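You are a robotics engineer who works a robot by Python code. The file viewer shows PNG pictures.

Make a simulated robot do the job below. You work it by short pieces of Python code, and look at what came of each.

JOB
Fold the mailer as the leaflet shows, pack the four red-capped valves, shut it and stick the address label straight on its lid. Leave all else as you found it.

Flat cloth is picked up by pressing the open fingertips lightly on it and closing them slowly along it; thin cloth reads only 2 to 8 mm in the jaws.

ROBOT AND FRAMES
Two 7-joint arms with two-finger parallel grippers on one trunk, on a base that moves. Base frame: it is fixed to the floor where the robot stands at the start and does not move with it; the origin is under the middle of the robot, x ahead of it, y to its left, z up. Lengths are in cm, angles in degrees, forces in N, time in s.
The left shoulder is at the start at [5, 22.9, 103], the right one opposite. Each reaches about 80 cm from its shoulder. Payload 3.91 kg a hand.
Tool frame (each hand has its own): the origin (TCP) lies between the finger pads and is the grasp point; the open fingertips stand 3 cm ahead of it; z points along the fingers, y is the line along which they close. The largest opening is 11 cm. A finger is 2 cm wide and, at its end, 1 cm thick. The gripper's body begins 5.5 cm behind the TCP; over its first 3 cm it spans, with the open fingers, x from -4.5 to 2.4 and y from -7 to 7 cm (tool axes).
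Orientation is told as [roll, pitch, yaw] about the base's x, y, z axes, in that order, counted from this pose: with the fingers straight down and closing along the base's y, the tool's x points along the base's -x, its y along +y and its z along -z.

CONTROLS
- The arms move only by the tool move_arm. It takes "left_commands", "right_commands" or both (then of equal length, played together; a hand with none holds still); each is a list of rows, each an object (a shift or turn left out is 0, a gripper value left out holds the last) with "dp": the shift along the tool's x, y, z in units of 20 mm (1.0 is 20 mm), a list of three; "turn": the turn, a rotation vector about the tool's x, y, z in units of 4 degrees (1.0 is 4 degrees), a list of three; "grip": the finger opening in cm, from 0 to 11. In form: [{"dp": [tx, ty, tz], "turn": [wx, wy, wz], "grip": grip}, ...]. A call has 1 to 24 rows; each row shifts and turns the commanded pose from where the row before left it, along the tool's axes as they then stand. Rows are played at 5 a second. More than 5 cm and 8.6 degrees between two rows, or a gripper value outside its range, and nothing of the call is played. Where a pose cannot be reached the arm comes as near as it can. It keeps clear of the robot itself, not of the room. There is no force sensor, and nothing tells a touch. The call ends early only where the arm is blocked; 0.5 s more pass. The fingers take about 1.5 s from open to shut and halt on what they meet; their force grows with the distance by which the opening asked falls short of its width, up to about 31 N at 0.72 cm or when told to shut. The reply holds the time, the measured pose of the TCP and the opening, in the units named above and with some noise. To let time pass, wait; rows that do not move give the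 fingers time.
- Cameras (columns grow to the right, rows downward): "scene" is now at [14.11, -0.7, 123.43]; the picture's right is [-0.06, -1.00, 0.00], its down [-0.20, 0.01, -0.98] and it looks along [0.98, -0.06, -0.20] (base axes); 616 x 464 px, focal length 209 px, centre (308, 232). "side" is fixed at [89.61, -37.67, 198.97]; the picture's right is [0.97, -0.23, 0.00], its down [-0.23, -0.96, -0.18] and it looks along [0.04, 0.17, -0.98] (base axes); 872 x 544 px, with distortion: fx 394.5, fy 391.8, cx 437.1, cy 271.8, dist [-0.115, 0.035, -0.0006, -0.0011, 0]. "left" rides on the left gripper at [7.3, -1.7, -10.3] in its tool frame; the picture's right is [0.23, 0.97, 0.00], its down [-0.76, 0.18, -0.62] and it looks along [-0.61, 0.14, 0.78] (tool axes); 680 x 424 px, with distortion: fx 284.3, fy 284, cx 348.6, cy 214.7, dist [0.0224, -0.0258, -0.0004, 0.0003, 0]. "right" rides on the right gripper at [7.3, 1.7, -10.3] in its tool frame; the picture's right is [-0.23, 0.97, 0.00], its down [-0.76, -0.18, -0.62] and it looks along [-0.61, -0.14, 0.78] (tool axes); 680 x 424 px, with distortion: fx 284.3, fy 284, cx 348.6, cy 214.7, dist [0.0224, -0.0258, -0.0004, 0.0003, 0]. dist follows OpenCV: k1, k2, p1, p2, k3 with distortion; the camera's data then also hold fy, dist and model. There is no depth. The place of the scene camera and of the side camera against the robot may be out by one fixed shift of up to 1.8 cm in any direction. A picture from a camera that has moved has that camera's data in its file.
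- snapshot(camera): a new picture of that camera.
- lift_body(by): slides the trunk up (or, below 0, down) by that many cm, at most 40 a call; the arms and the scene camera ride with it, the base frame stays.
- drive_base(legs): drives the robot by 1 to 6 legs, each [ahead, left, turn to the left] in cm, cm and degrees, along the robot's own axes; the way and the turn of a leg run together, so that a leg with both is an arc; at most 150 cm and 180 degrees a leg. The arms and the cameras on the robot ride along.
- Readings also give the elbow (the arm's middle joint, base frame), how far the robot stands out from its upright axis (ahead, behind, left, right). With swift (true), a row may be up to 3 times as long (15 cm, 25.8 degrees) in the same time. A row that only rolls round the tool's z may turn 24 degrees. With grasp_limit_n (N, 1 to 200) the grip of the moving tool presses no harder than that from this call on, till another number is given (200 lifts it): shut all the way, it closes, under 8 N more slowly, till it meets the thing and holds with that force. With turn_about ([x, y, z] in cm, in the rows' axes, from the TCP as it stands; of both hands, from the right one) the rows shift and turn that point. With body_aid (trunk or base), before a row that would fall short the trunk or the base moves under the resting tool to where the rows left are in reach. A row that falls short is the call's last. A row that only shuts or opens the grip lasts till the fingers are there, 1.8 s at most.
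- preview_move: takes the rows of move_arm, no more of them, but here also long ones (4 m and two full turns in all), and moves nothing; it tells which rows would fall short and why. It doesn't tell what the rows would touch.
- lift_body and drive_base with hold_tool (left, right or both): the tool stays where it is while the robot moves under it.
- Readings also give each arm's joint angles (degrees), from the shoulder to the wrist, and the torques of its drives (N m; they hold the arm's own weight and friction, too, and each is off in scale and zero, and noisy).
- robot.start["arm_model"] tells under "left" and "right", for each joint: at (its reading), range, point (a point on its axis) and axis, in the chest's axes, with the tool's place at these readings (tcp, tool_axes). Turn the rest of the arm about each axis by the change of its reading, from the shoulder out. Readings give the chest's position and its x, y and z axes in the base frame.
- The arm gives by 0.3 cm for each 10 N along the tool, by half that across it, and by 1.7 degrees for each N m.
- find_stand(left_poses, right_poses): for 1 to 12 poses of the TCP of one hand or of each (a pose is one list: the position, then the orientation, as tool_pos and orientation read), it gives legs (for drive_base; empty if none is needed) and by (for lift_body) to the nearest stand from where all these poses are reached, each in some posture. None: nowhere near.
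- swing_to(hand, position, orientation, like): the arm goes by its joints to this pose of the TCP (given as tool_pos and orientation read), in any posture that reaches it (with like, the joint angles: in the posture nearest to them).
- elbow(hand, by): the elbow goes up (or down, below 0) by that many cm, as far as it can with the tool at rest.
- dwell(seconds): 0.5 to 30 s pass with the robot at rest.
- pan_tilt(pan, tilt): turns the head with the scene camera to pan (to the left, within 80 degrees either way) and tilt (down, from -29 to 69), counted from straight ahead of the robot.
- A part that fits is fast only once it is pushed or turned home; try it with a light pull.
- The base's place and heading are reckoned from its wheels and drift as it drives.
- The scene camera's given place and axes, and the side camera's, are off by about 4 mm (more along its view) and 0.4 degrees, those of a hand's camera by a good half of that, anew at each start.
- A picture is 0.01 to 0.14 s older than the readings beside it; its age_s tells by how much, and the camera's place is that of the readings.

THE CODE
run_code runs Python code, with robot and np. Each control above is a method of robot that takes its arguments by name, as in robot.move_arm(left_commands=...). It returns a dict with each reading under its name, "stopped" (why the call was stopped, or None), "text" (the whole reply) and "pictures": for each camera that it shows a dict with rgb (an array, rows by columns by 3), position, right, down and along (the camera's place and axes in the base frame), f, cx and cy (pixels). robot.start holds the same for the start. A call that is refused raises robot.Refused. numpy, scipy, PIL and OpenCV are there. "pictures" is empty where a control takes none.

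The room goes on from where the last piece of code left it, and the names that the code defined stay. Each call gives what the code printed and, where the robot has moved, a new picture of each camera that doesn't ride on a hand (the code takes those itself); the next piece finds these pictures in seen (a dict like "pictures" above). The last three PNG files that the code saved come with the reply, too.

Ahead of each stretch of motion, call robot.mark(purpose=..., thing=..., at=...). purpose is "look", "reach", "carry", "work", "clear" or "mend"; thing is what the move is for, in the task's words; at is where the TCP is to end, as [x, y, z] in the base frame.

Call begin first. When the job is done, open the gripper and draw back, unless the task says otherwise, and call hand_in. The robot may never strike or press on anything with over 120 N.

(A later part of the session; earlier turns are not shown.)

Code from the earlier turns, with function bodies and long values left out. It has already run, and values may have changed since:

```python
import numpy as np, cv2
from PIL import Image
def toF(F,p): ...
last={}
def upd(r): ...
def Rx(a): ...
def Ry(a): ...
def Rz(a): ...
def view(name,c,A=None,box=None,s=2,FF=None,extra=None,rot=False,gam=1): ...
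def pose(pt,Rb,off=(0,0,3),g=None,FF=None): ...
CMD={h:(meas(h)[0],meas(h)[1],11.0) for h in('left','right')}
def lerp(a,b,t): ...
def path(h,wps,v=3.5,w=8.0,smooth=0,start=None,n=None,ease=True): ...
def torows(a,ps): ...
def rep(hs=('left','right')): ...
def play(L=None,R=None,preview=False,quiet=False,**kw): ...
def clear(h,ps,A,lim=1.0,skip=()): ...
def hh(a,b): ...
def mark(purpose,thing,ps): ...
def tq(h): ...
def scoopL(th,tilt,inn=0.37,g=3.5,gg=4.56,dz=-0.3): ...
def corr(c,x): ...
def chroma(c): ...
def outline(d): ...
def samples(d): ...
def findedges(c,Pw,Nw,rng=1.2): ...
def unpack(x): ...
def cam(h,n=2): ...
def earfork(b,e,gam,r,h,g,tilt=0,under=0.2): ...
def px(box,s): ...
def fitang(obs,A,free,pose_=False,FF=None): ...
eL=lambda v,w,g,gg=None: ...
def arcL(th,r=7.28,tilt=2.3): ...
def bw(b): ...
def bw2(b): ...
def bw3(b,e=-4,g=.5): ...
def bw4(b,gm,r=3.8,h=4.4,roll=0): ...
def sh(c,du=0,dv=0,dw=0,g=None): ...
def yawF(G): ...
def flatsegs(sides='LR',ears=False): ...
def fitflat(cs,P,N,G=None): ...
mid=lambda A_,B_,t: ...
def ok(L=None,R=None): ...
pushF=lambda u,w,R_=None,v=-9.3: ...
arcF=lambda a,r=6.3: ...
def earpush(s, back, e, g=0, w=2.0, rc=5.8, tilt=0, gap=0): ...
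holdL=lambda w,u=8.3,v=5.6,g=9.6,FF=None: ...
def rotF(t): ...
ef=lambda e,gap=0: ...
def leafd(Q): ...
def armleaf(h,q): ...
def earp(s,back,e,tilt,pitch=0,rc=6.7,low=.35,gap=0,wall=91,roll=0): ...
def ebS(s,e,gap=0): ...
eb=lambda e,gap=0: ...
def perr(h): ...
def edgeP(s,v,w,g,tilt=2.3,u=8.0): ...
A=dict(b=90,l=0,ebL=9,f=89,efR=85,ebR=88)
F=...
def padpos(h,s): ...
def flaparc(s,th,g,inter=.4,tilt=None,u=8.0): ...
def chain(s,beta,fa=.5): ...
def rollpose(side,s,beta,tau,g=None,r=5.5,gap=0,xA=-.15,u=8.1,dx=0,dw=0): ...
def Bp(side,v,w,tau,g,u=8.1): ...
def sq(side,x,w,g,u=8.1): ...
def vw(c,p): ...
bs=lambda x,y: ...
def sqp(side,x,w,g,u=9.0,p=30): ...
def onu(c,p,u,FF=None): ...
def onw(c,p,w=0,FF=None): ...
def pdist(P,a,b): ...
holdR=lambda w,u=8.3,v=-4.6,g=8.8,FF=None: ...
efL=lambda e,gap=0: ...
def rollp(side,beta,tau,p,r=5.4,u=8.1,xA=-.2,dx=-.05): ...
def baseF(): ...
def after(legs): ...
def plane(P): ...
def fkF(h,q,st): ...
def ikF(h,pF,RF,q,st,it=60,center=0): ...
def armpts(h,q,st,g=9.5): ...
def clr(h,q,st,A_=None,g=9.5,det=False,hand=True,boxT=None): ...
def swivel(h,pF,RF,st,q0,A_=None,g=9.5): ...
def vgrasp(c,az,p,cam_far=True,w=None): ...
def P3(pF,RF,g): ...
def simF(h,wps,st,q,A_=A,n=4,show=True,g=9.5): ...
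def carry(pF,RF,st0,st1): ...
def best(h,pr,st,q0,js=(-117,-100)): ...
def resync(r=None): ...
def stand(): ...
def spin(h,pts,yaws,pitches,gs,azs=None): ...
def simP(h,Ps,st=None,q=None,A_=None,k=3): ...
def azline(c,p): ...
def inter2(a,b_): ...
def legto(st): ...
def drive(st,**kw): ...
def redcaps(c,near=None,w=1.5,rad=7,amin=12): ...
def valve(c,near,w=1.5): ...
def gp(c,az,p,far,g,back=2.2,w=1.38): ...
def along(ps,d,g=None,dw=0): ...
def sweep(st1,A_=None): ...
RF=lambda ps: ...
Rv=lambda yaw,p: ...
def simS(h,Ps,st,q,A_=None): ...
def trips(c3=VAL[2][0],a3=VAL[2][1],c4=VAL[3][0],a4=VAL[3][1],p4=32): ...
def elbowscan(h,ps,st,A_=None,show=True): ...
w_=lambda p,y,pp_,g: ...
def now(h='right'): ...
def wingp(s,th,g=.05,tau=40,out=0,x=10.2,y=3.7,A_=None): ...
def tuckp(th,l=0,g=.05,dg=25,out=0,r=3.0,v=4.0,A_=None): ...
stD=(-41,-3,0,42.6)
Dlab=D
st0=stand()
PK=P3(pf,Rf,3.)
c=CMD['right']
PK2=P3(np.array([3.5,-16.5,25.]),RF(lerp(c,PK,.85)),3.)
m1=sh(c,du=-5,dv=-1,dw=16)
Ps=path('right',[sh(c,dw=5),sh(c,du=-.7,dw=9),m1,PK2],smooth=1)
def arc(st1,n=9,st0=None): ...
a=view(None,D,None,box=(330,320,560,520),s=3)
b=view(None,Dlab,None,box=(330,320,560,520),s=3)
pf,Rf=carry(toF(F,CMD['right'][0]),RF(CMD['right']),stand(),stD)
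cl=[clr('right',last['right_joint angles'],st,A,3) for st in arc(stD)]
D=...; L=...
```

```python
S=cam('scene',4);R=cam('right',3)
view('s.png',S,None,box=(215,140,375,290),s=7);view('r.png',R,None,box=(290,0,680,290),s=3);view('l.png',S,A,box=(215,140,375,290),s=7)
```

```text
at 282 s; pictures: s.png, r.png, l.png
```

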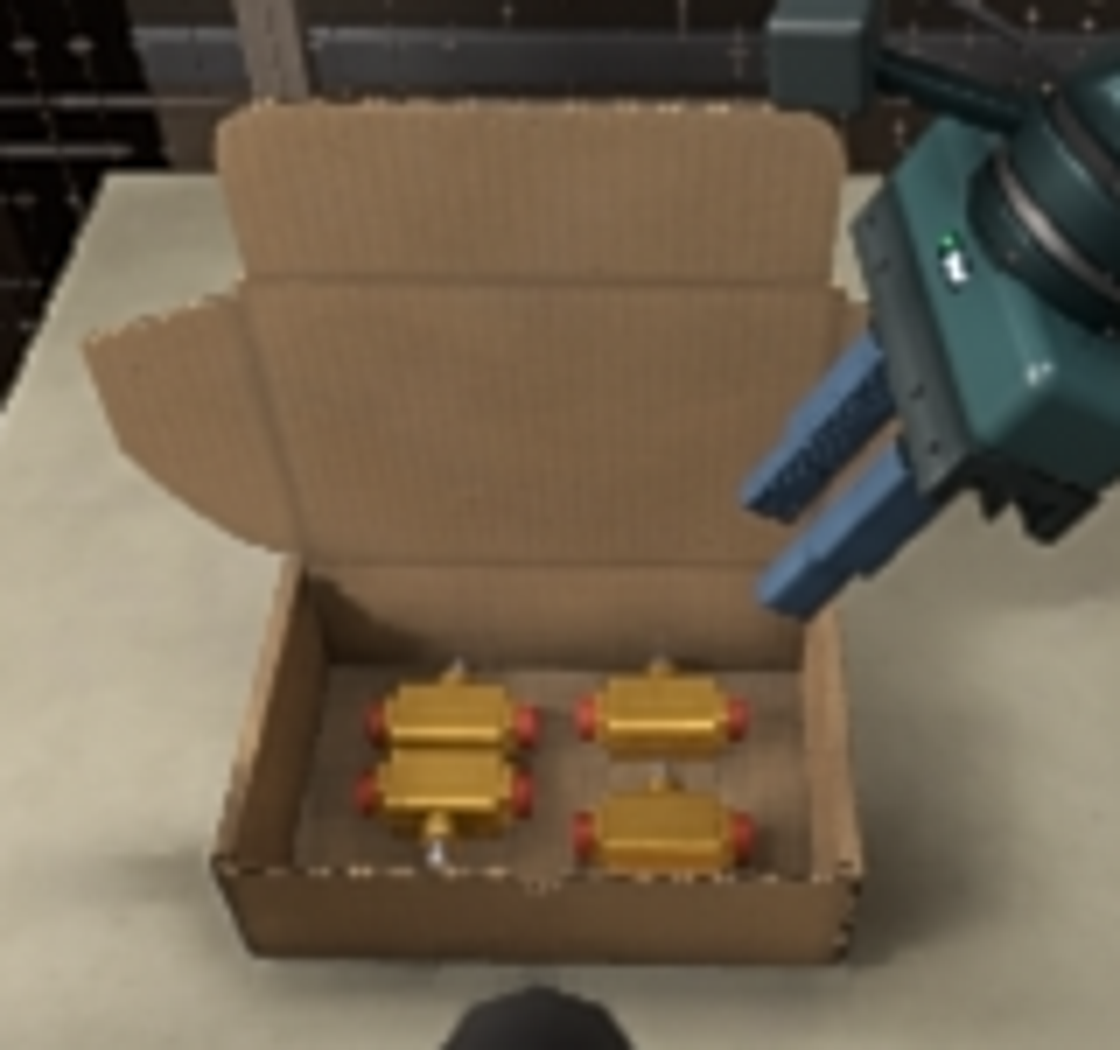

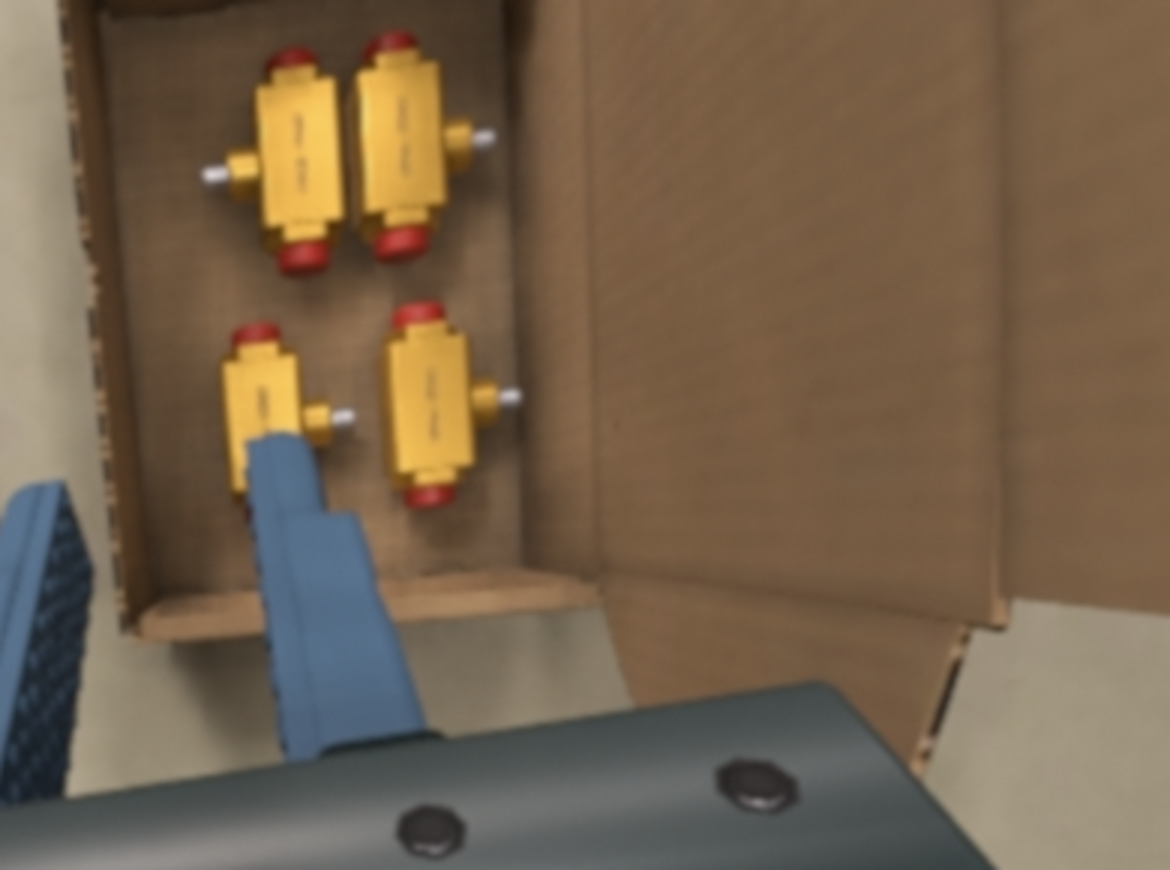

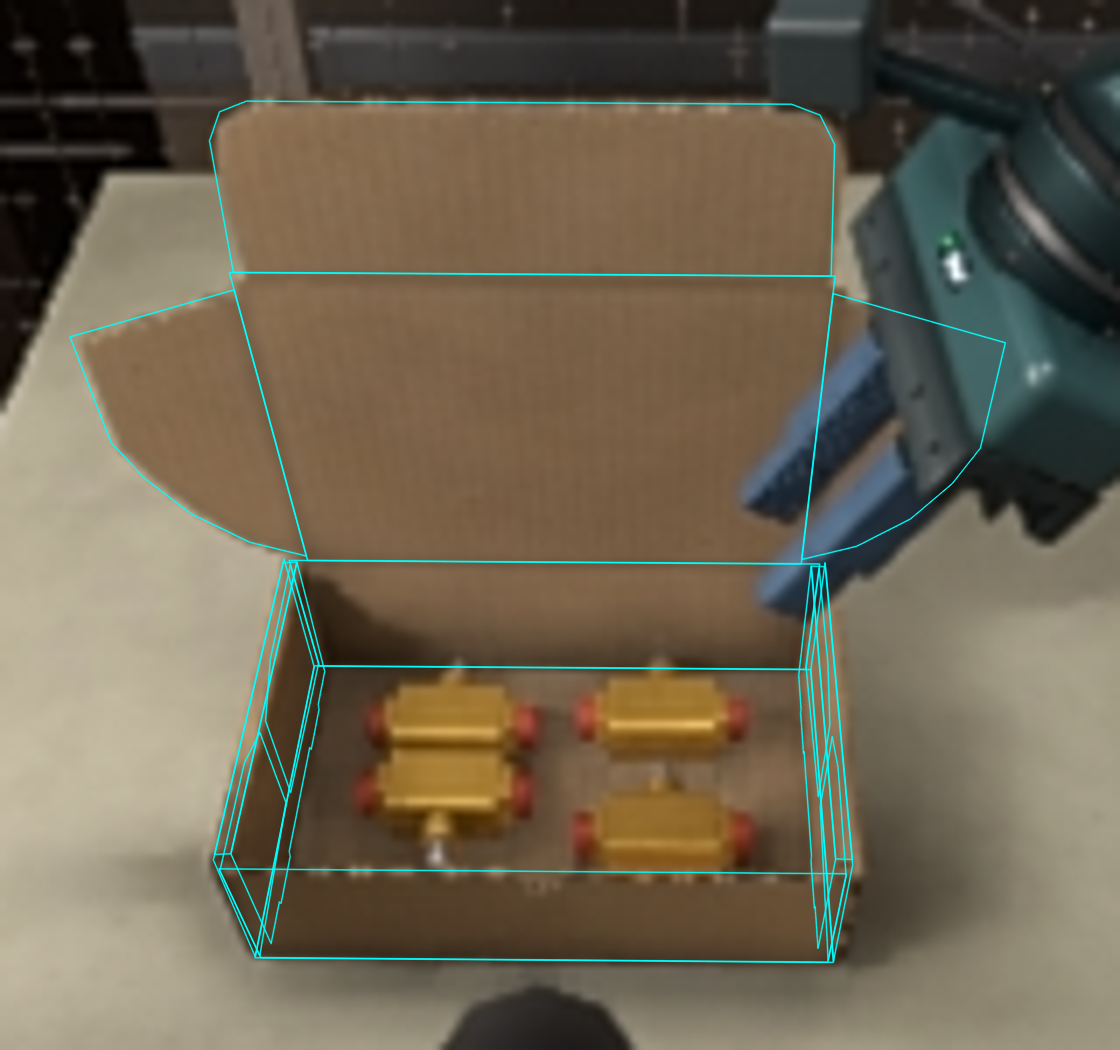

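```python
zs=lambda x,y,b=(215,140),s=7:np.array([(x+.5)/s-.5+b[0],(y+.5)/s-.5+b[1]])
zr=lambda x,y:zs(x,y,(290,0),3)
obs=[(S,'wL',5,zs(84,345)),(S,'front',2,zs(219,865)),(S,'front',3,zs(855,878)),(S,'front',1,zs(255,955)),(S,'front',0,zs(842,961)),(S,'tuck',1,zs(246,281)),(S,'tuck',0,zs(833,286)),
 (R,'tuck',0,zr(1005,598)),(R,'lid',0,zr(600,576)),(R,'front',3,zr(124,630))]
B,G=fitang(obs,A,['l','f'],True)
view('r.png',R,B,FF=G,box=(290,0,680,290),s=3);view('l.png',L,B,FF=G,box=(400,0,680,250),s=3)
```

```text
res [-1.14 -0.88  0.67  0.61 -0.45 -0.15  1.48  0.25 -1.37  0.42 -0.91 -0.75  0.87 -0.67  0.02  2.19 -0.28 -4.24  0.09 -0.16]
{'l': 0.9, 'f': 87.5} [ 0.01 -0.22 -0.29]
at 282 s; pictures: r.png, l.png
```

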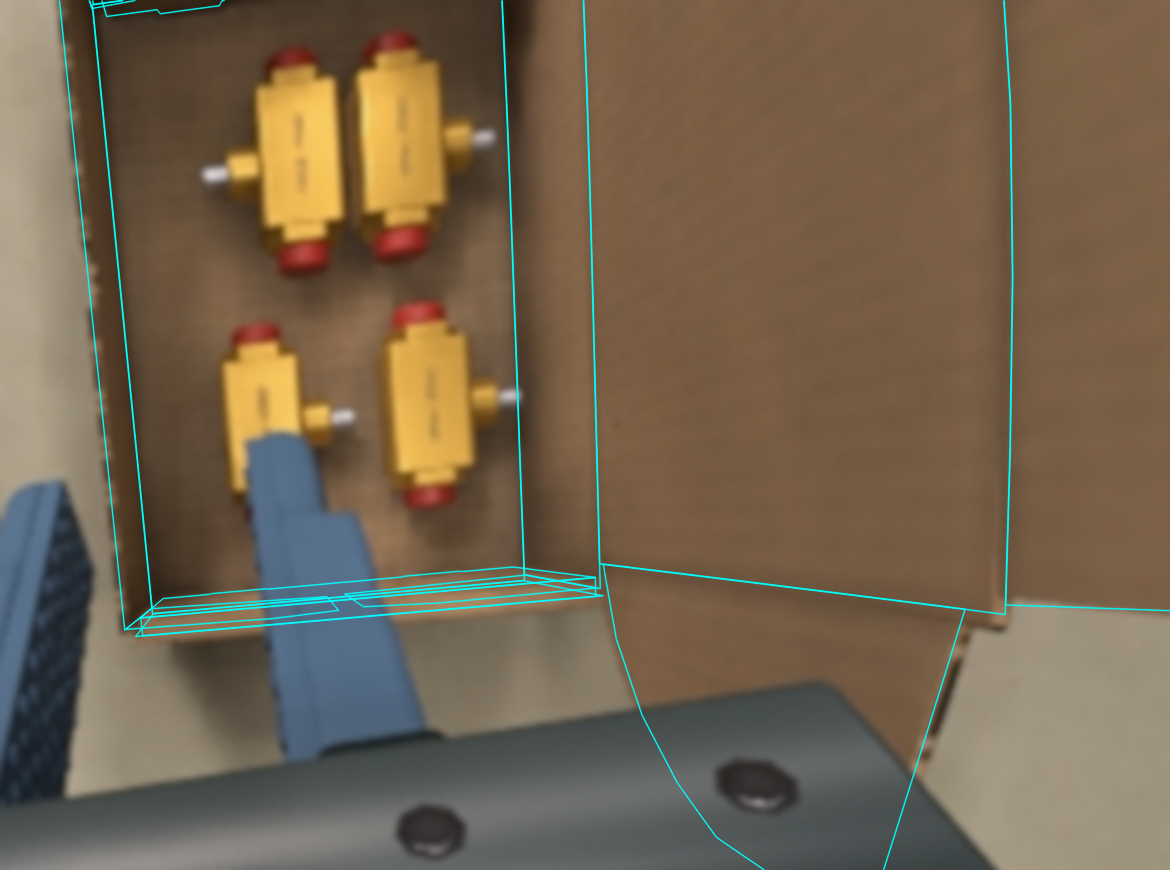

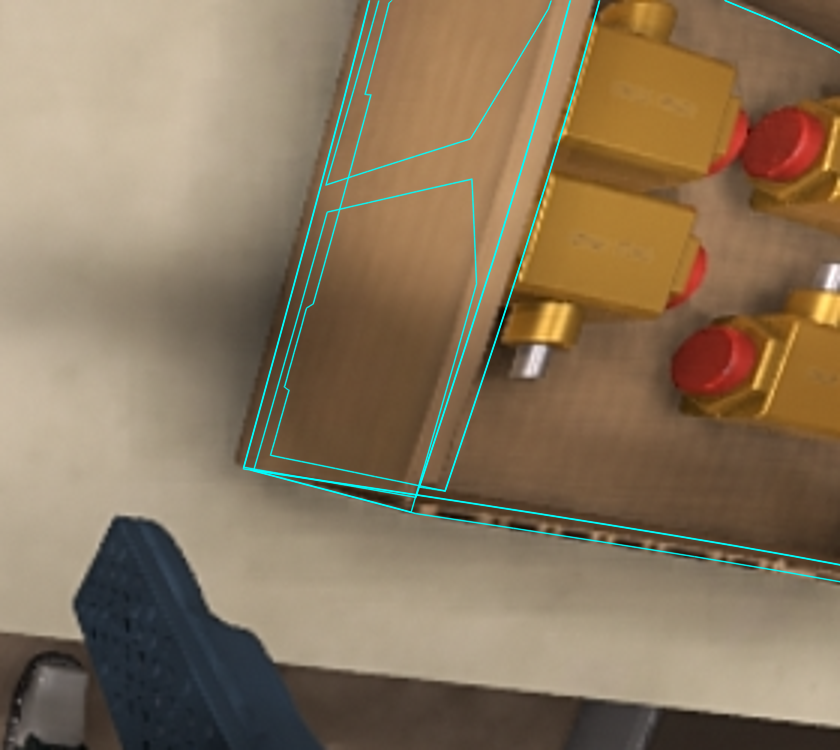

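```python
F=G;A['l']=0.9;A['f']=87.5
for a,b in[(132,40),(132,60),(132,75),(132,88),(110,110),(105,105),(100,100),(88,132),(75,132),(115,100)]:
    print(a,b,hh(wingp(1,b),wingp(-1,a)))
for th in(0,60,90,115,132):
    print(th,clear('right',wingp(-1,th),{**A,'wR':th},2.,('wR',)),clear('left',wingp(1,th),{**A,'wL':th},2.,('wL',)))
pL0,pR0=wingp(1,0,3,out=6.5),wingp(-1,0,3,out=6.5)
mR=sh(lerp(CMD['right'],pR0,.6),du=-2,dv=-4,dw=2)
mL=sh(lerp(CMD['left'],pL0,.55),du=-1,dv=2.5,dw=3)
PR=path('right',[mR,pR0],smooth=1);PL=path('left',[mL,pL0],smooth=1)
n=max(len(PR),len(PL));PR=path('right',[mR,pR0],smooth=1,n=n);PL=path('left',[mL,pL0],smooth=1,n=n)
qR=simP('right',PR);qL=simP('left',PL)
print([clear('right',p,A,2.) for p in PR],[clear('left',p,A,2.) for p in PL])
ths=np.arange(0,133,12)
print(simS('right',[wingp(-1,t) for t in ths],stand(),qR,None)[1]);print(simS('left',[wingp(1,t) for t in ths],stand(),qL,None)[1])
ok(PL,PR)
```

```text
132 40 10.8
132 60 7.7
132 75 5.3
132 88 2.9
110 110 1.1
105 105 4.2
100 100 6.5
88 132 2.9
75 132 5.3
115 100 3.1
0 {} {}
60 {} {}
90 {} {}
115 {} {}
132 {'tip-:lid': 1.55, 'body:tuck': 1.69} {'tip+:lid': 1.55, 'body:tuck': 1.69}
  r 2 [  4.4 -13.4  26. ] [ 82.  47. -80. 106. -77.  67. -40.] e0.0 (7.6, 'tuck') [-13. -48.  39.]
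  r 5 [  6.8 -17.7  26.8] [ 81.  51. -78. 100. -71.  70. -49.] e0.0 (6.9, 'wR') [-15. -50.  39.]
  r 8 [ 10.7 -20.8  26.7] [ 81.  50. -77.  89. -67.  72. -58.] e0.0 (4.5, 'wR') [-14. -49.  39.]
  r 11 [ 15.  -21.1  25.5] [ 80.  44. -77.  75. -64.  73. -65.] e0.0 (3.1, 'wR') [-12. -47.  38.]
  r 12 [ 15.6 -21.2  25.3] [ 80.  43. -78.  73. -64.  73. -66.] e0.0 (2.7, 'wR') [-12. -46.  38.]
  l 2 [ 0.9 26.6 18.9] [  65.   80.  -76.  123. -107.   59.   23.] e0.0 (15.8, 'wL') [-30.  49.  40.]
  l 5 [ 5.3 26.  22.5] [ 67.  75. -70. 110. -87.  60. -13.] e0.0 (10.5, 'wL') [-27.  49.  39.]
  l 8 [10.2 24.1 24.5] [ 70.  63. -68.  92. -73.  69. -45.] e0.0 (5.2, 'wL') [-21.  46.  38.]
  l 11 [15.  21.5 25.2] [ 77.  49. -71.  70. -65.  80. -71.] e0.0 (2.8, 'wL') [-15.  41.  38.]
  l 12 [15.6 21.2 25.3] [ 78.  47. -73.  66. -63.  81. -75.] e0.0 (2.8, 'wL') [-14.  40.  38.]
[{}, {}, {}, {}, {}, {}, {}, {}, {}, {}, {}, {}, {}] [{}, {}, {}, {}, {}, {}, {}, {}, {}, {}, {}, {}, {}]
e0.0 clr (0.1, 'wR') margin 20(j5) end [  95    5 -110   87 -118   94  128]
e0.0 clr (0.0, 'wL') margin 19(j5) end [  93   18 -108   97 -125   95  124]
every row is in reach
at 282 s; pictures: scene, side
```

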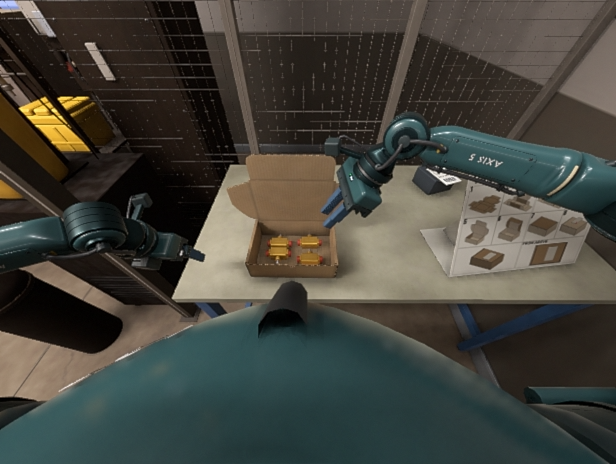

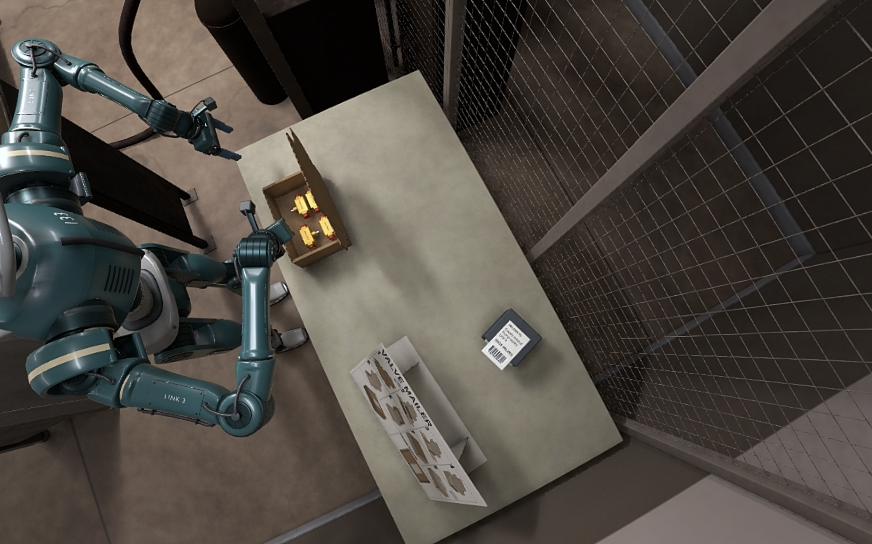

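```python
mark('reach','mailer lid wings',wingp(-1,0));play(PL,PR)
L=cam('left');R=cam('right');view('l.png',L,A,s=1.6);view('r.png',R,A,s=1.6)
```

```text
t 285.3 rows 13 chest z 127.84
left tip [15.69 19.21 23.03] err [ 0.02 -0.01  0.  ] rot [-0.22  0.14 -0.01] gap 2.99 /3.00 q [ 75.  47. -69.  67. -65.  82. -74.] tq [13.61  1.17  7.01  0.09  0.93 -0.13  0.05]
right tip [ 15.75 -19.18  22.79] err [ 0.09  0.05 -0.23] rot [-0.08  0.06  0.27] gap 2.96 /3.00 q [ 78.  43. -75.  73. -66.  74. -66.] tq [14.8   1.05  5.61  0.77  0.55 -0.35  0.04]
at 285 s; pictures: scene, side, l.png, r.png
```

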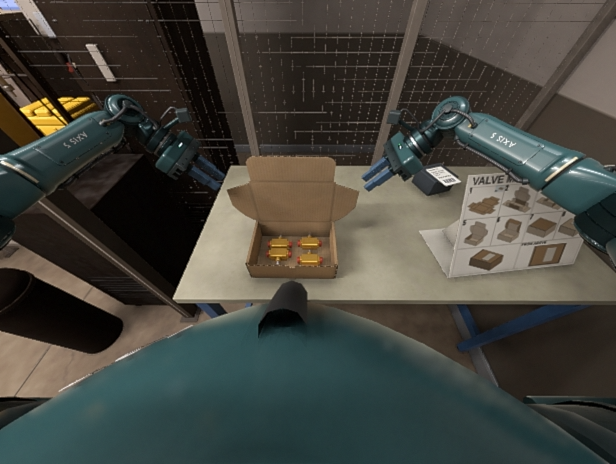

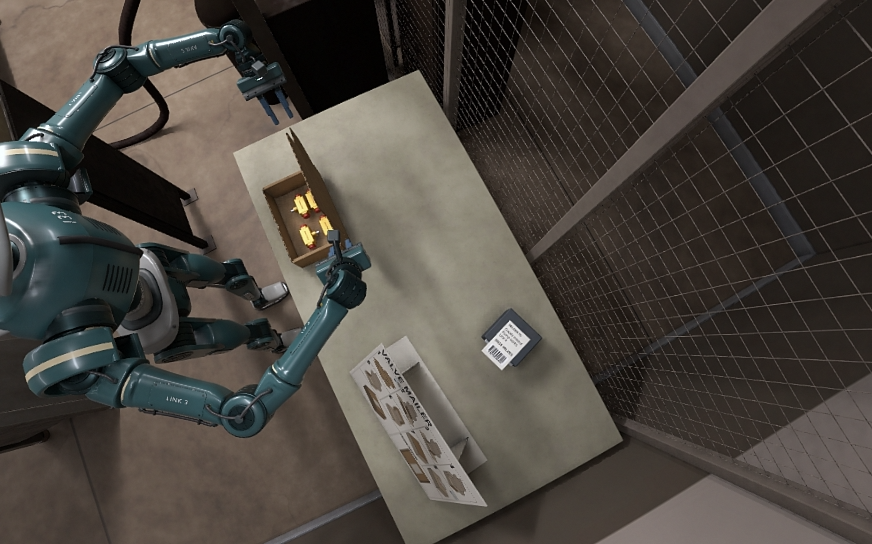

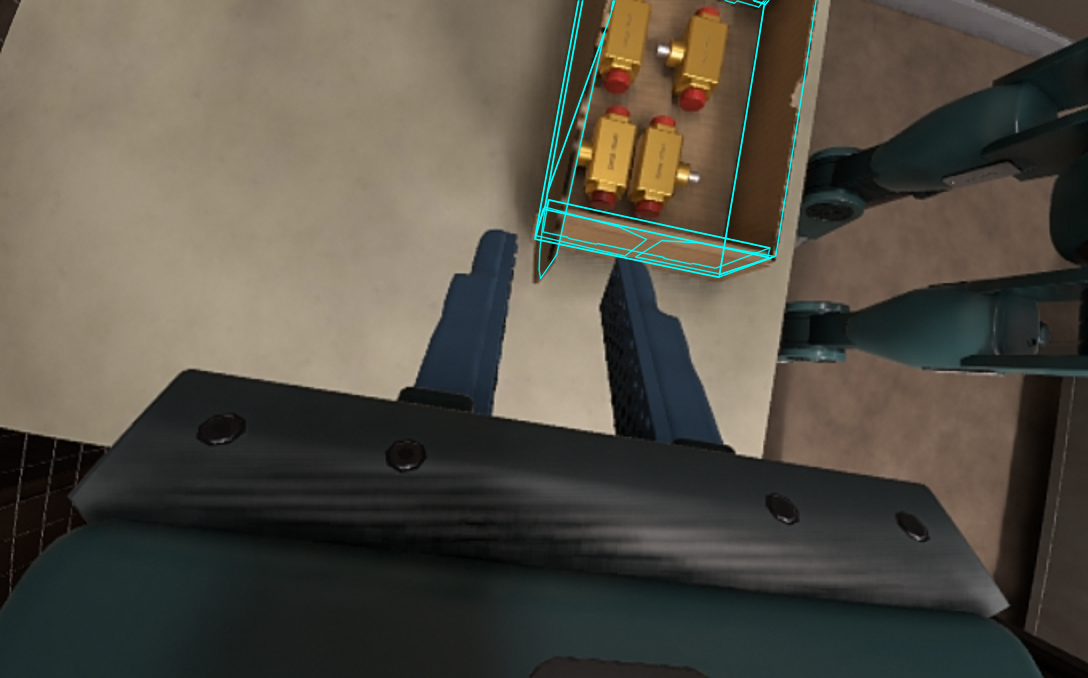

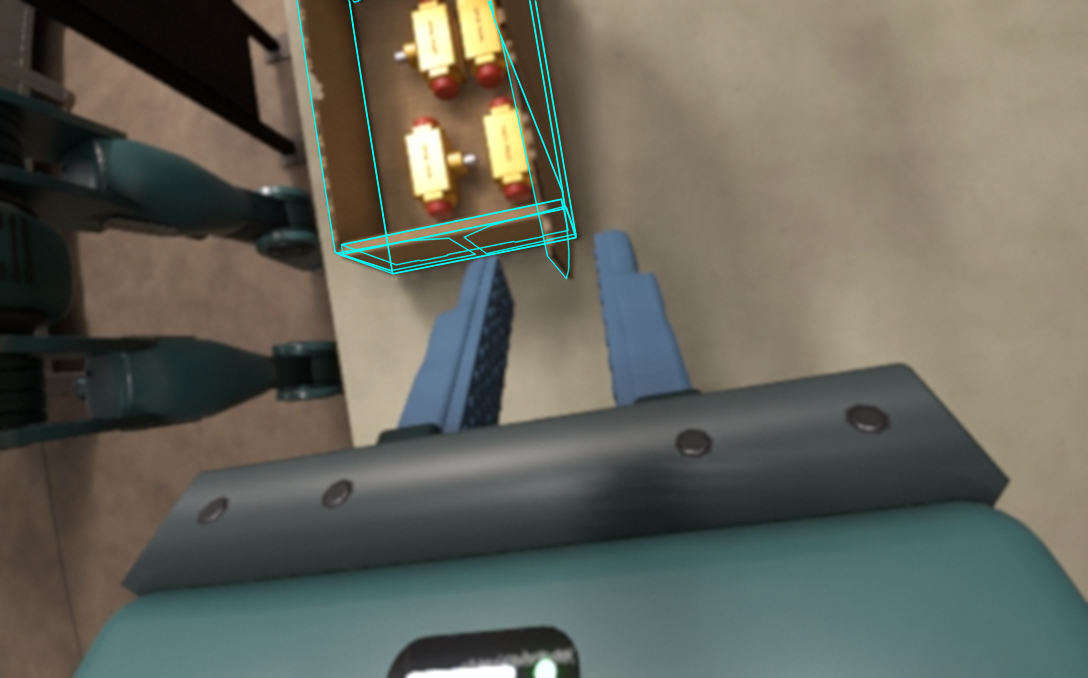

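```python
PL=path('left',[wingp(1,0,2.0,out=1.5),wingp(1,0,1.2)],v=2.5);PR=path('right',[wingp(-1,0,2.0,out=1.5),wingp(-1,0,1.2)],v=2.5)
play(PL,PR,quiet=True);play([wingp(1,0,0)],[wingp(-1,0,0)])
PR=path('right',[wingp(-1,t,0) for t in np.arange(7,134,7)],w=7.5)
PL=path('left',[wingp(1,t,0) for t in np.arange(7,71,7)],n=len(PR))
print(len(PR),len(PL))
if ok(PL,PR):
    mark('work','mailer lid wings',PR[-1]);play(PL,PR)
    L=cam('left');R=cam('right');S=cam('scene');B={**A,'wR':133,'wL':70};view('l.png',L,B,s=1.6);view('r.png',R,B,s=1.6);view('s.png',S,B,box=(195,120,395,290),s=5)
```

```text
t 287.3 rows 1 chest z 127.84
left tip [15.9  15.15 18.05] err [ 0.07  0.11 -0.  ] rot [-0.12  0.06  0.05] gap 0.22 /0.00 q [ 71.  43. -71.  68. -68.  75. -73.] tq [13.85  1.21  6.37  0.71  0.9  -0.03  0.  ]
right tip [ 15.78 -14.95  17.94] err [-0.05  0.11 -0.1 ] rot [-0.18  0.06  0.27] gap 0.22 /0.00 q [ 74.  38. -77.  72. -69.  68. -65.] tq [15.02  1.42  5.78  0.88  0.55 -0.5   0.01]
20 20
every row is in reach
t 291.9 rows 20 chest z 127.75
left tip [12.4  12.76 17.9 ] err [ 0.09  0.06 -0.04] rot [-0.06 -0.42  0.07] gap 0.21 /0.00 q [  66.   54.  -77.  117. -137.   61.   50.] tq [ 9.51  0.19  5.97  2.02  0.34 -0.12  0.1 ]
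right tip [13.05 -8.81 17.94] err [ 0.05  0.07 -0.02] rot [ 0.01 -0.18  0.45] gap 0.22 /0.00 q [  81.    7.  -94.   87. -135.  106.  120.] tq [14.91  1.8   5.   -0.63 -0.69  1.29  0.1 ]
at 292 s; pictures: scene, side, l.png, r.png, s.png
```

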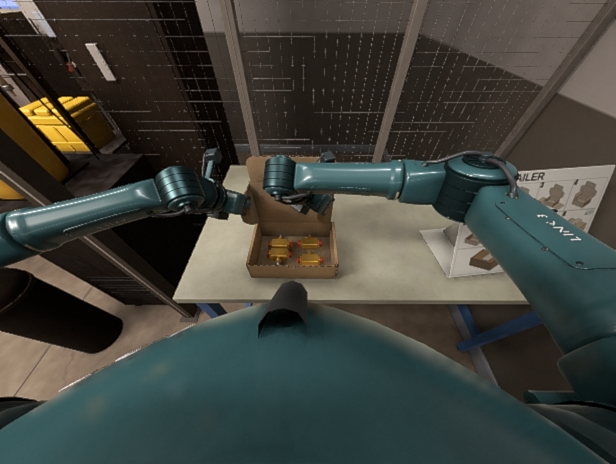

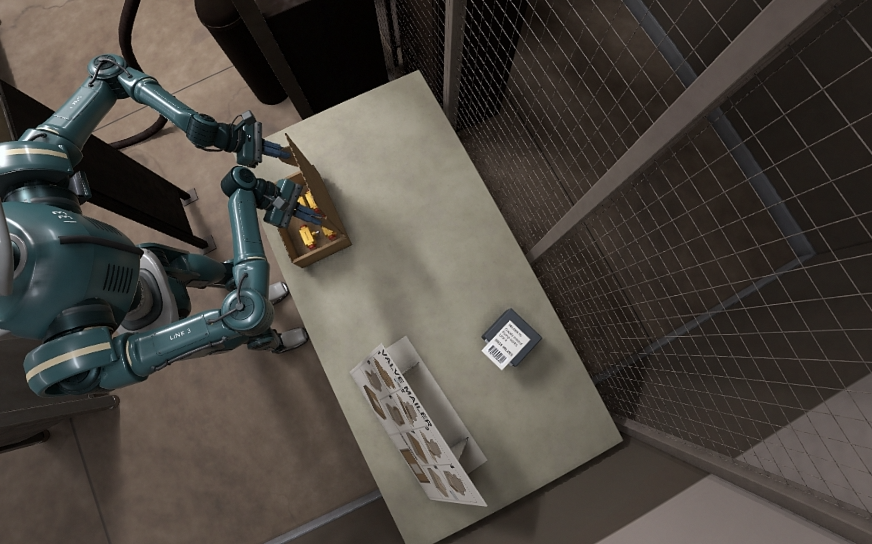

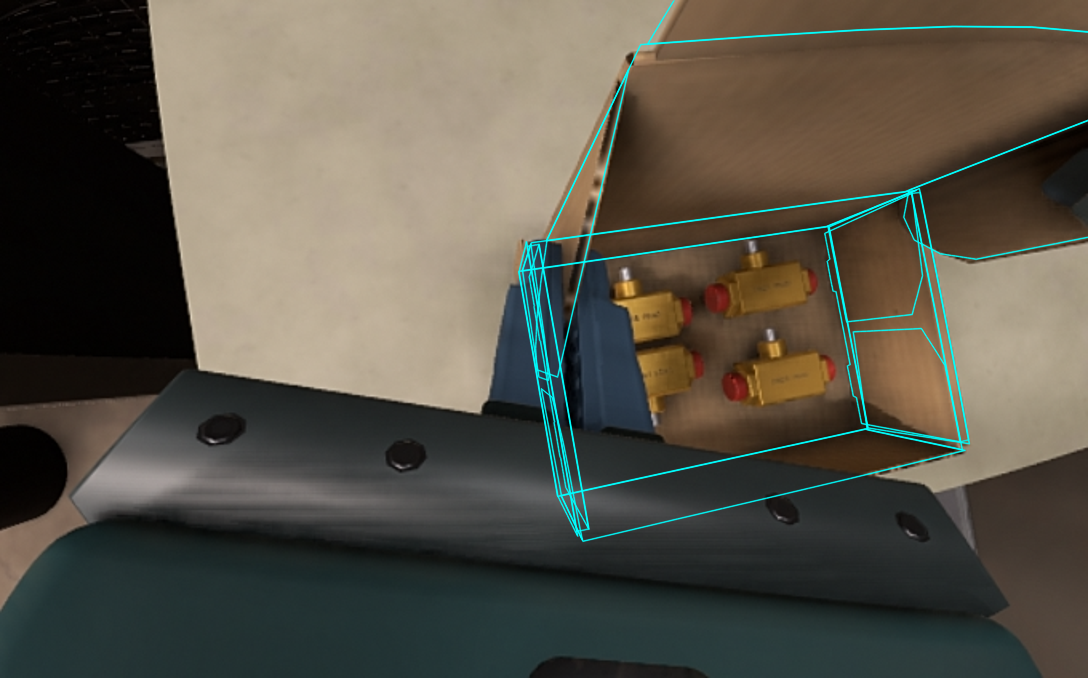

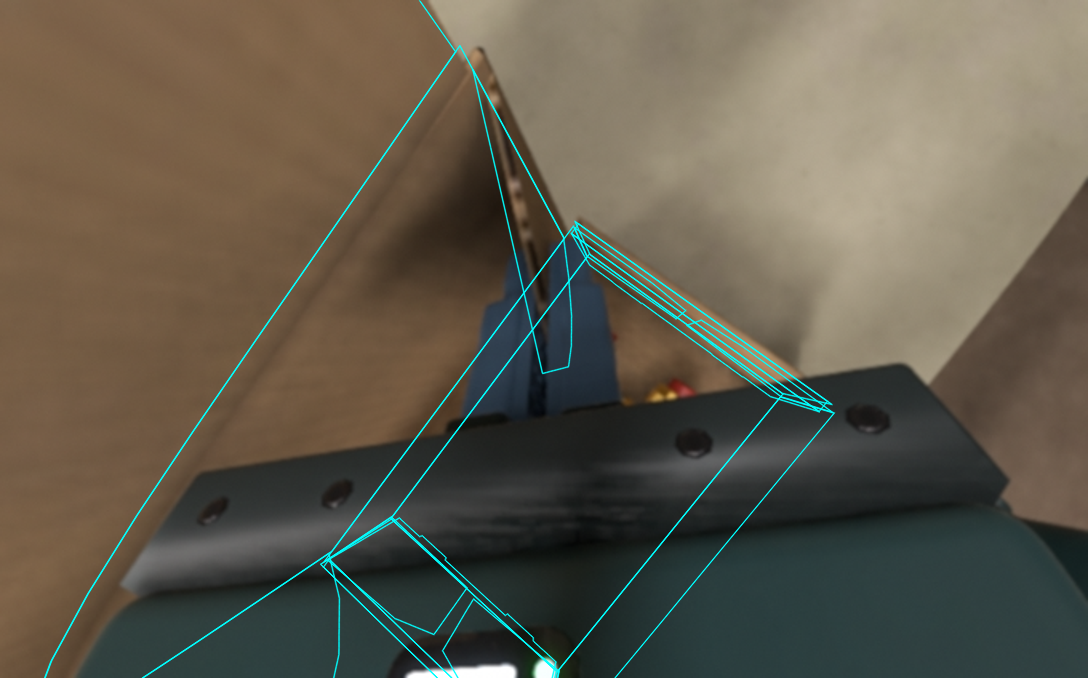

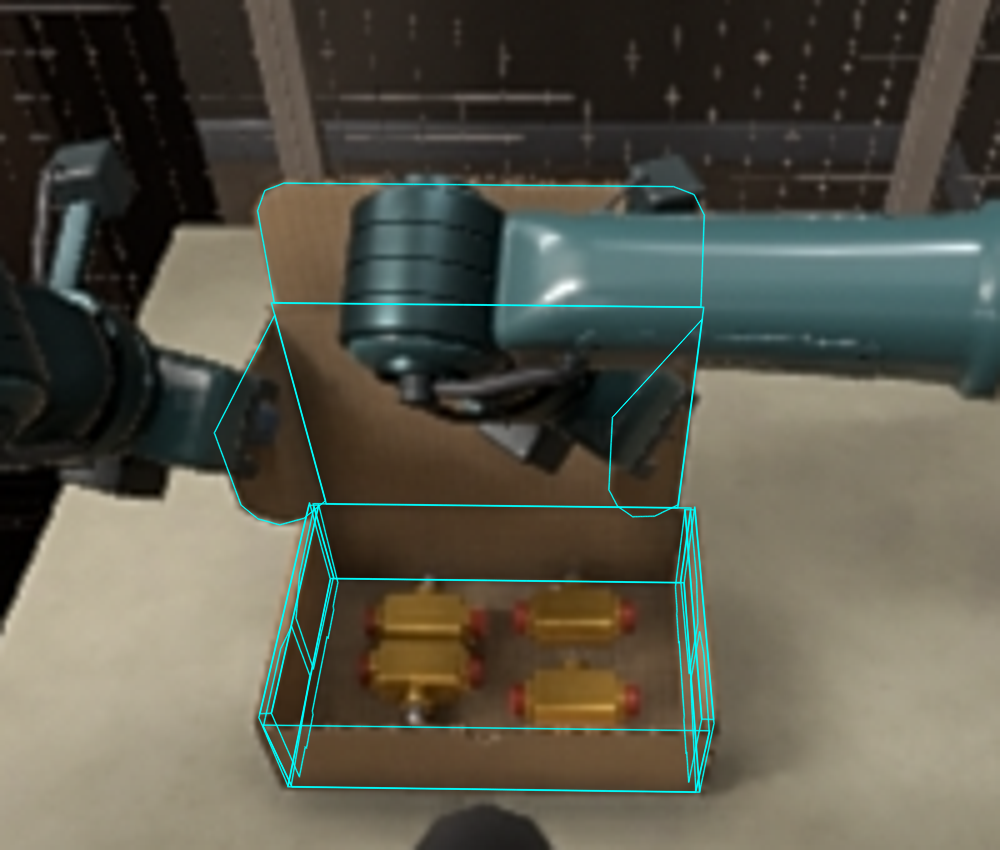

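```python
PR=path('right',[wingp(-1,t,0) for t in np.linspace(133,89,7)[1:]],w=8.3)
mark('work','mailer right wing',PR[-1]);play(R=PR+[wingp(-1,89,1.4),wingp(-1,89,2.8)])
R=cam('right');B={**A,'wR':89,'wL':70};view('r.png',R,B,box=(200,0,520,300),s=3)
```

```text
t 294.3 rows 9 chest z 128.36
left tip [12.29 12.74 17.94] err [-0.03  0.04 -0.  ] rot [-0.09 -0.52 -0.03] gap 0.21 /0.00 q [  65.   54.  -77.  117. -138.   60.   50.] tq [11.49  1.16  6.64  0.83  0.27 -0.52  0.06]
right tip [ 12.15 -11.49  17.86] err [ 0.11  0.03 -0.06] rot [-0.27  0.09 -0.15] gap 2.83 /2.80 q [  88.   30. -104.  112. -141.   76.   93.] tq [13.03  0.71  5.52  0.23 -0.6   0.02  0.01]
at 294 s; pictures: scene, side, r.png
```

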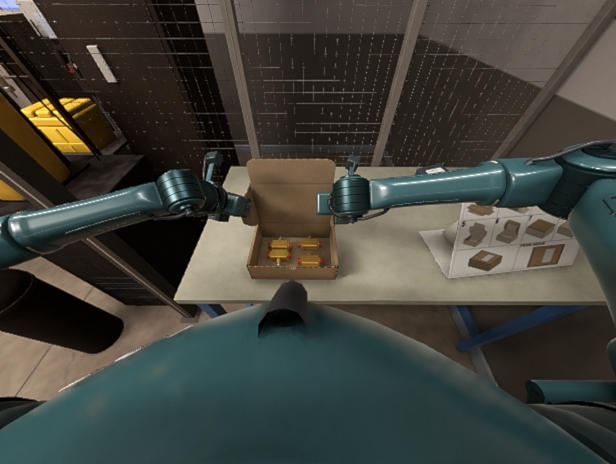

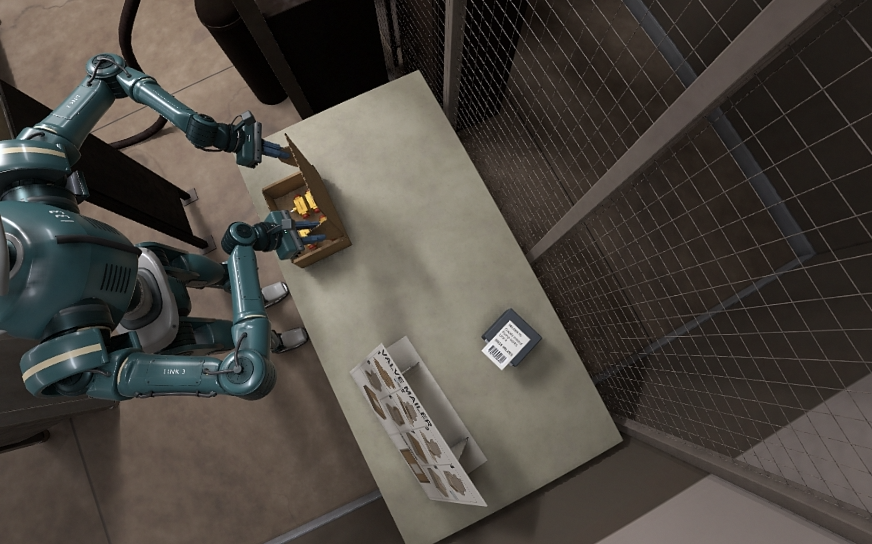

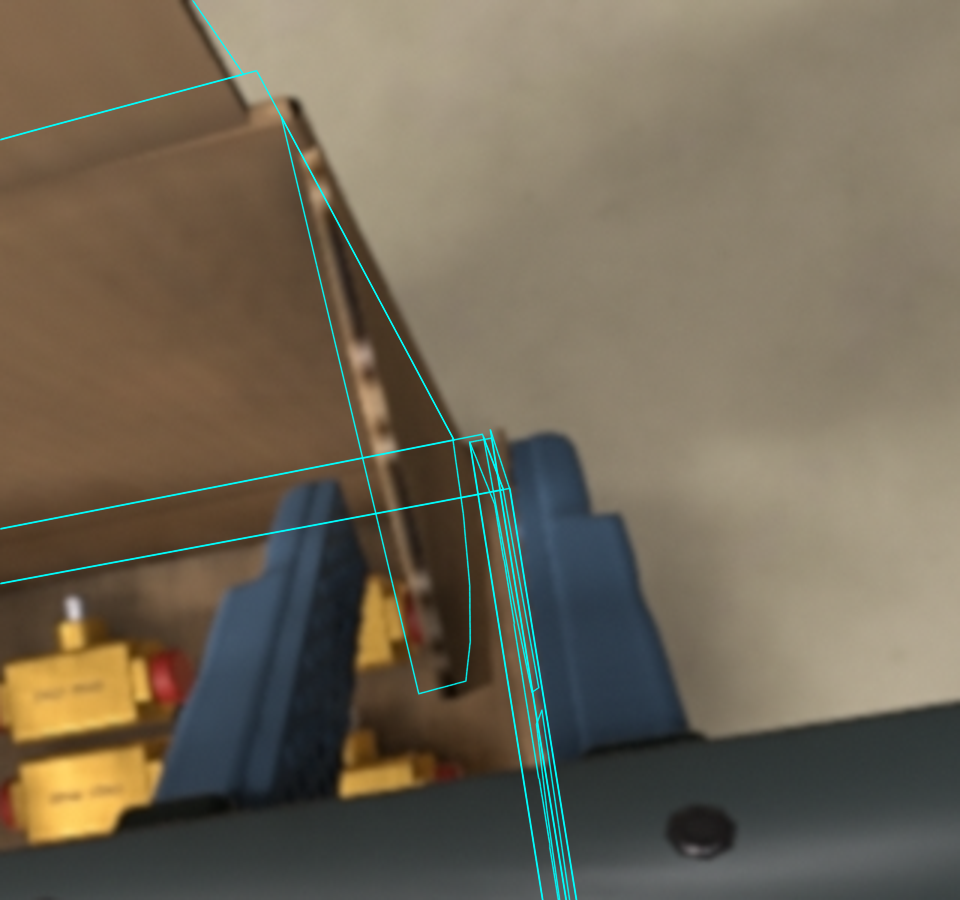

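```python
A['wR']=89;AW={**A,'wL':89}
def tk(th,l,g=0,dg=25,out=0,v=4.,flip=False,r=3.2):
    p=tuckp(th,l,g,dg,out,r,v,AW)
    return (p[0],p[1]@Rz(180),p[2]) if flip else p
def tkpath(dg,flip,v,lb=-14,TH=104):
    return [tk(t,A['l']+(lb-A['l'])*min(1,t/80),0,dg,0,v,flip) for t in np.linspace(0,TH,9)]
for dg,flip,v in[(0,0,4),(20,0,4),(40,0,3),(55,0,3),(20,1,4),(40,1,3),(0,1,4)]:
    pre=[wingp(1,89,3,out=7)]+([wingp(1,45,3,out=16)] if not flip else [wingp(1,135,3,out=16)])+[tk(0,A['l'],3,dg,6,v,flip)]
    Ps=pre+tkpath(dg,flip,v)
    t=robot.preview_move(left_commands=torows(CMD['left'],Ps))['text']
    q,s_=simS('left',path('left',Ps),stand(),last['left_joint angles'],None)
    print(dg,flip,v,s_,np.round(fkF('left',q,stand())[2][3]),'|',t[:260])
```

```text
0 0 4 e3.2 clr (0.0, 'lid') margin 2(j3) end [ 107   -2 -145  106 -162   94   58] [-6. 17. 50.] | left hand would fall short: row 12 (row 12: joint 3, 5 at its end (1 is at the shoulder); short by 1.4 cm and 12.0 degrees; another posture of the arm reaches the last pose; with body_aid the robot looks for a place from which the rows are in reach)
20 0 4 e1.1 clr (0.0, 'lid') margin 2(j2) end [   3   -8   -8  110 -154   27 -121] [-32.  14.  13.] | left hand would fall short: row 11, 12 (row 11: joint 5 at its end (1 is at the shoulder); short by 1.5 cm and 14.0 degrees; another posture of the arm reaches the last pose; with body_aid the robot looks for a place from which the rows are in reach)
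40 0 3 e0.0 clr (0.0, 'tuck') margin 13(j4) end [  21   30  -34  103 -126   12 -107] [-25.  34.  18.] | every row is in reach
55 0 3 e0.0 clr (0.0, 'lid') margin 13(j4) end [  22   24  -22   94  -80   35 -156] [-24.  31.  17.] | every row is in reach
20 1 4 e1.6 clr (0.0, 'lid') margin 2(j2) end [   3  -12   -6  110 -150   29   52] [-32.  12.  13.] | left hand would fall short: row 11, 12 (row 11: joint 5 at its end (1 is at the shoulder); short by 1.5 cm and 14.0 degrees; another posture of the arm reaches the last pose; with body_aid the robot looks for a place from which the rows are in reach)
40 1 3 e0.0 clr (0.0, 'lid') margin 15(j4) end [  18   27  -29  103 -120   16   63] [-26.  32.  17.] | every row is in reach
0 1 4 e11.3 clr (0.0, 'tuck') margin 2(j5) end [  80   33  -92  112 -162   75  170] [-10.  34.  38.] | left hand would fall short: row 10, 11, 12 (row 10: joint 5, 7 at its end (1 is at the shoulder); short by 0.6 cm and 5.0 degrees; another posture of the arm reaches the last pose; with body_aid the robot looks for a place from which the rows are in reach)
at 294 s; pictures: scene, side
```

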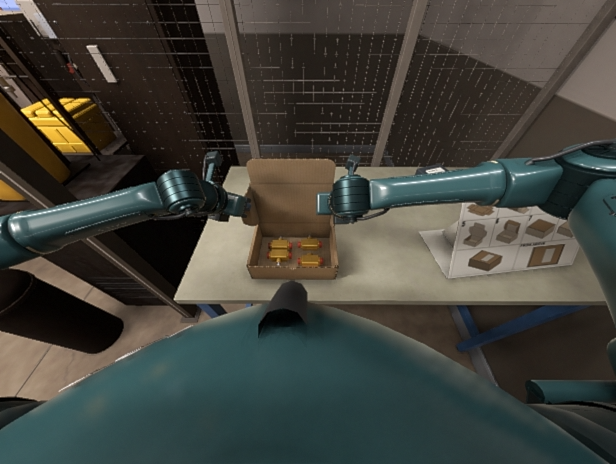

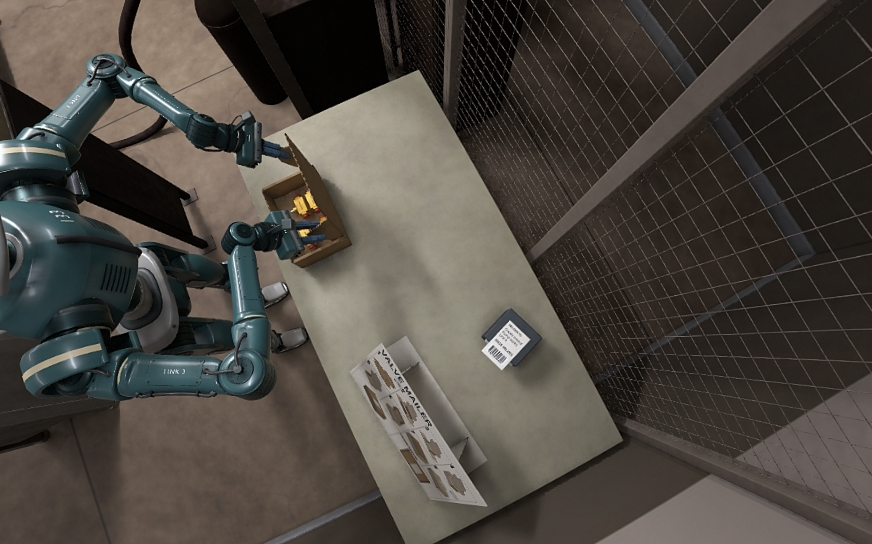

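```python
for t,l in[(0,1),(50,-8),(80,-14),(104,-14)]:
    print(t,clear('left',tk(t,l,0,40,0,3,1),{**AW,'t':t,'l':l},2.5,('tuck',)))
# right hand: pushing orientation (leaning right, closing along v-ish so the flat side meets the lid)
def RP(lean=30,back=0): return Ry(back)@Rx(lean)@np.array([[1,0,0],[0,-1,0],[0,0,-1.]])
print(np.round(RP(),2),np.round(RF(CMD['right']),2))
```

```text
0 {}
50 {}
80 {'body:wL': 2.21}
104 {'tip-:lid': 2.26, 'body:wL': 0.64}
[[ 1.    0.    0.  ]
 [ 0.   -0.87  0.5 ]
 [ 0.   -0.5  -0.87]] [[ 0.74  0.02  0.67]
 [ 0.01 -1.    0.01]
 [ 0.67  0.   -0.74]]
at 294 s; pictures: none, as the robot has not moved
```

```python
for t,l in[(80,-14),(105,-14)]:
    print(t,clear('left',tk(t,l,0,40,0,1,1,3.4),{**AW,'t':t,'l':l},2.5,('tuck',)))
WR=pose(np.array([17,-20,23.]),RP(30),(0,0,3),0.)
o7=wingp(-1,89,2.8,out=7)
PR=path('right',[wingp(-1,89,2.8,out=5),o7,sh(lerp(o7,WR,.35),du=-3,dv=-5,dw=1.5),WR],smooth=1)
PL=path('left',[wingp(1,t,0) for t in np.arange(77,135,7)]+[wingp(1,134,0)],w=7.5)
PL=[CMD['left']]*3+PL
n=max(len(PL),len(PR));pad=lambda P,n:list(P)+[P[-1]]*(n-len(P))
print(len(PL),len(PR),[hh(a,b) for a,b in zip(pad(PL,n),pad(PR,n))])
print([clear('right',p,{**A,'wL':89},1.2) for p in PR])
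if ok(PL,PR):
    mark('work','mailer left wing',PL[-1]);play(PL,PR)
    PL=path('left',[wingp(1,t,0) for t in np.linspace(134,90,7)[1:]],w=8.3)
    play(L=PL+[wingp(1,90,1.4),wingp(1,90,2.8)])
    L=cam('left');B={**A,'wL':90};view('l.png',L,B,s=1.6);view('l2.png',L,B,box=(220,0,480,280),s=3)
```

```text
80 {}
105 {'tip-:lid': 2.43, 'body:wL': 1.8, 'cam:wL': 2.17}
14 10 [14.5, 15.1, 17.8, 21.0, 22.2, 22.8, 22.7, 23.0, 23.0, 22.5, 21.1, 19.6, 18.5, 18.0]
[{}, {}, {}, {}, {}, {}, {}, {}, {}, {}]
every row is in reach
t 297.5 rows 14 chest z 127.54
left tip [13.05  9.12 18.09] err [0.03 0.26 0.13] rot [ 0.15 -0.2   0.44] gap 0.21 /0.00 q [  77.   19.  -89.   96. -140.  107.  116.] tq [12.77 -4.21  6.15  1.18  0.42 -0.39 -0.05]
right tip [ 16.87 -19.79  23.01] err [-0.12  0.22  0.01] rot [-0.1   0.1   0.11] gap 0.0 /0.00 q [ 88.  38. -86.  68. -66.  77.  27.] tq [15.33  0.8   5.41  0.    0.44 -0.27  0.04]
t 299.7 rows 9 chest z 127.24
left tip [12.11 11.38 17.96] err [ 0.05 -0.06  0.03] rot [ 0.   -0.3   0.11] gap 2.81 /2.80 q [  85.   44. -100.  118. -142.   73.   85.] tq [11.78 -0.25  7.1  -0.22 -0.3   0.08 -0.01]
right tip [ 16.89 -19.84  23.01] err [-0.1   0.16  0.01] rot [-0.1   0.1   0.01] gap 0.0 /0.00 q [ 88.  38. -86.  68. -66.  77.  28.] tq [15.27  0.11  5.48 -0.16  0.45 -0.24  0.03]
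at 300 s; pictures: scene, side, l.png, l2.png
```

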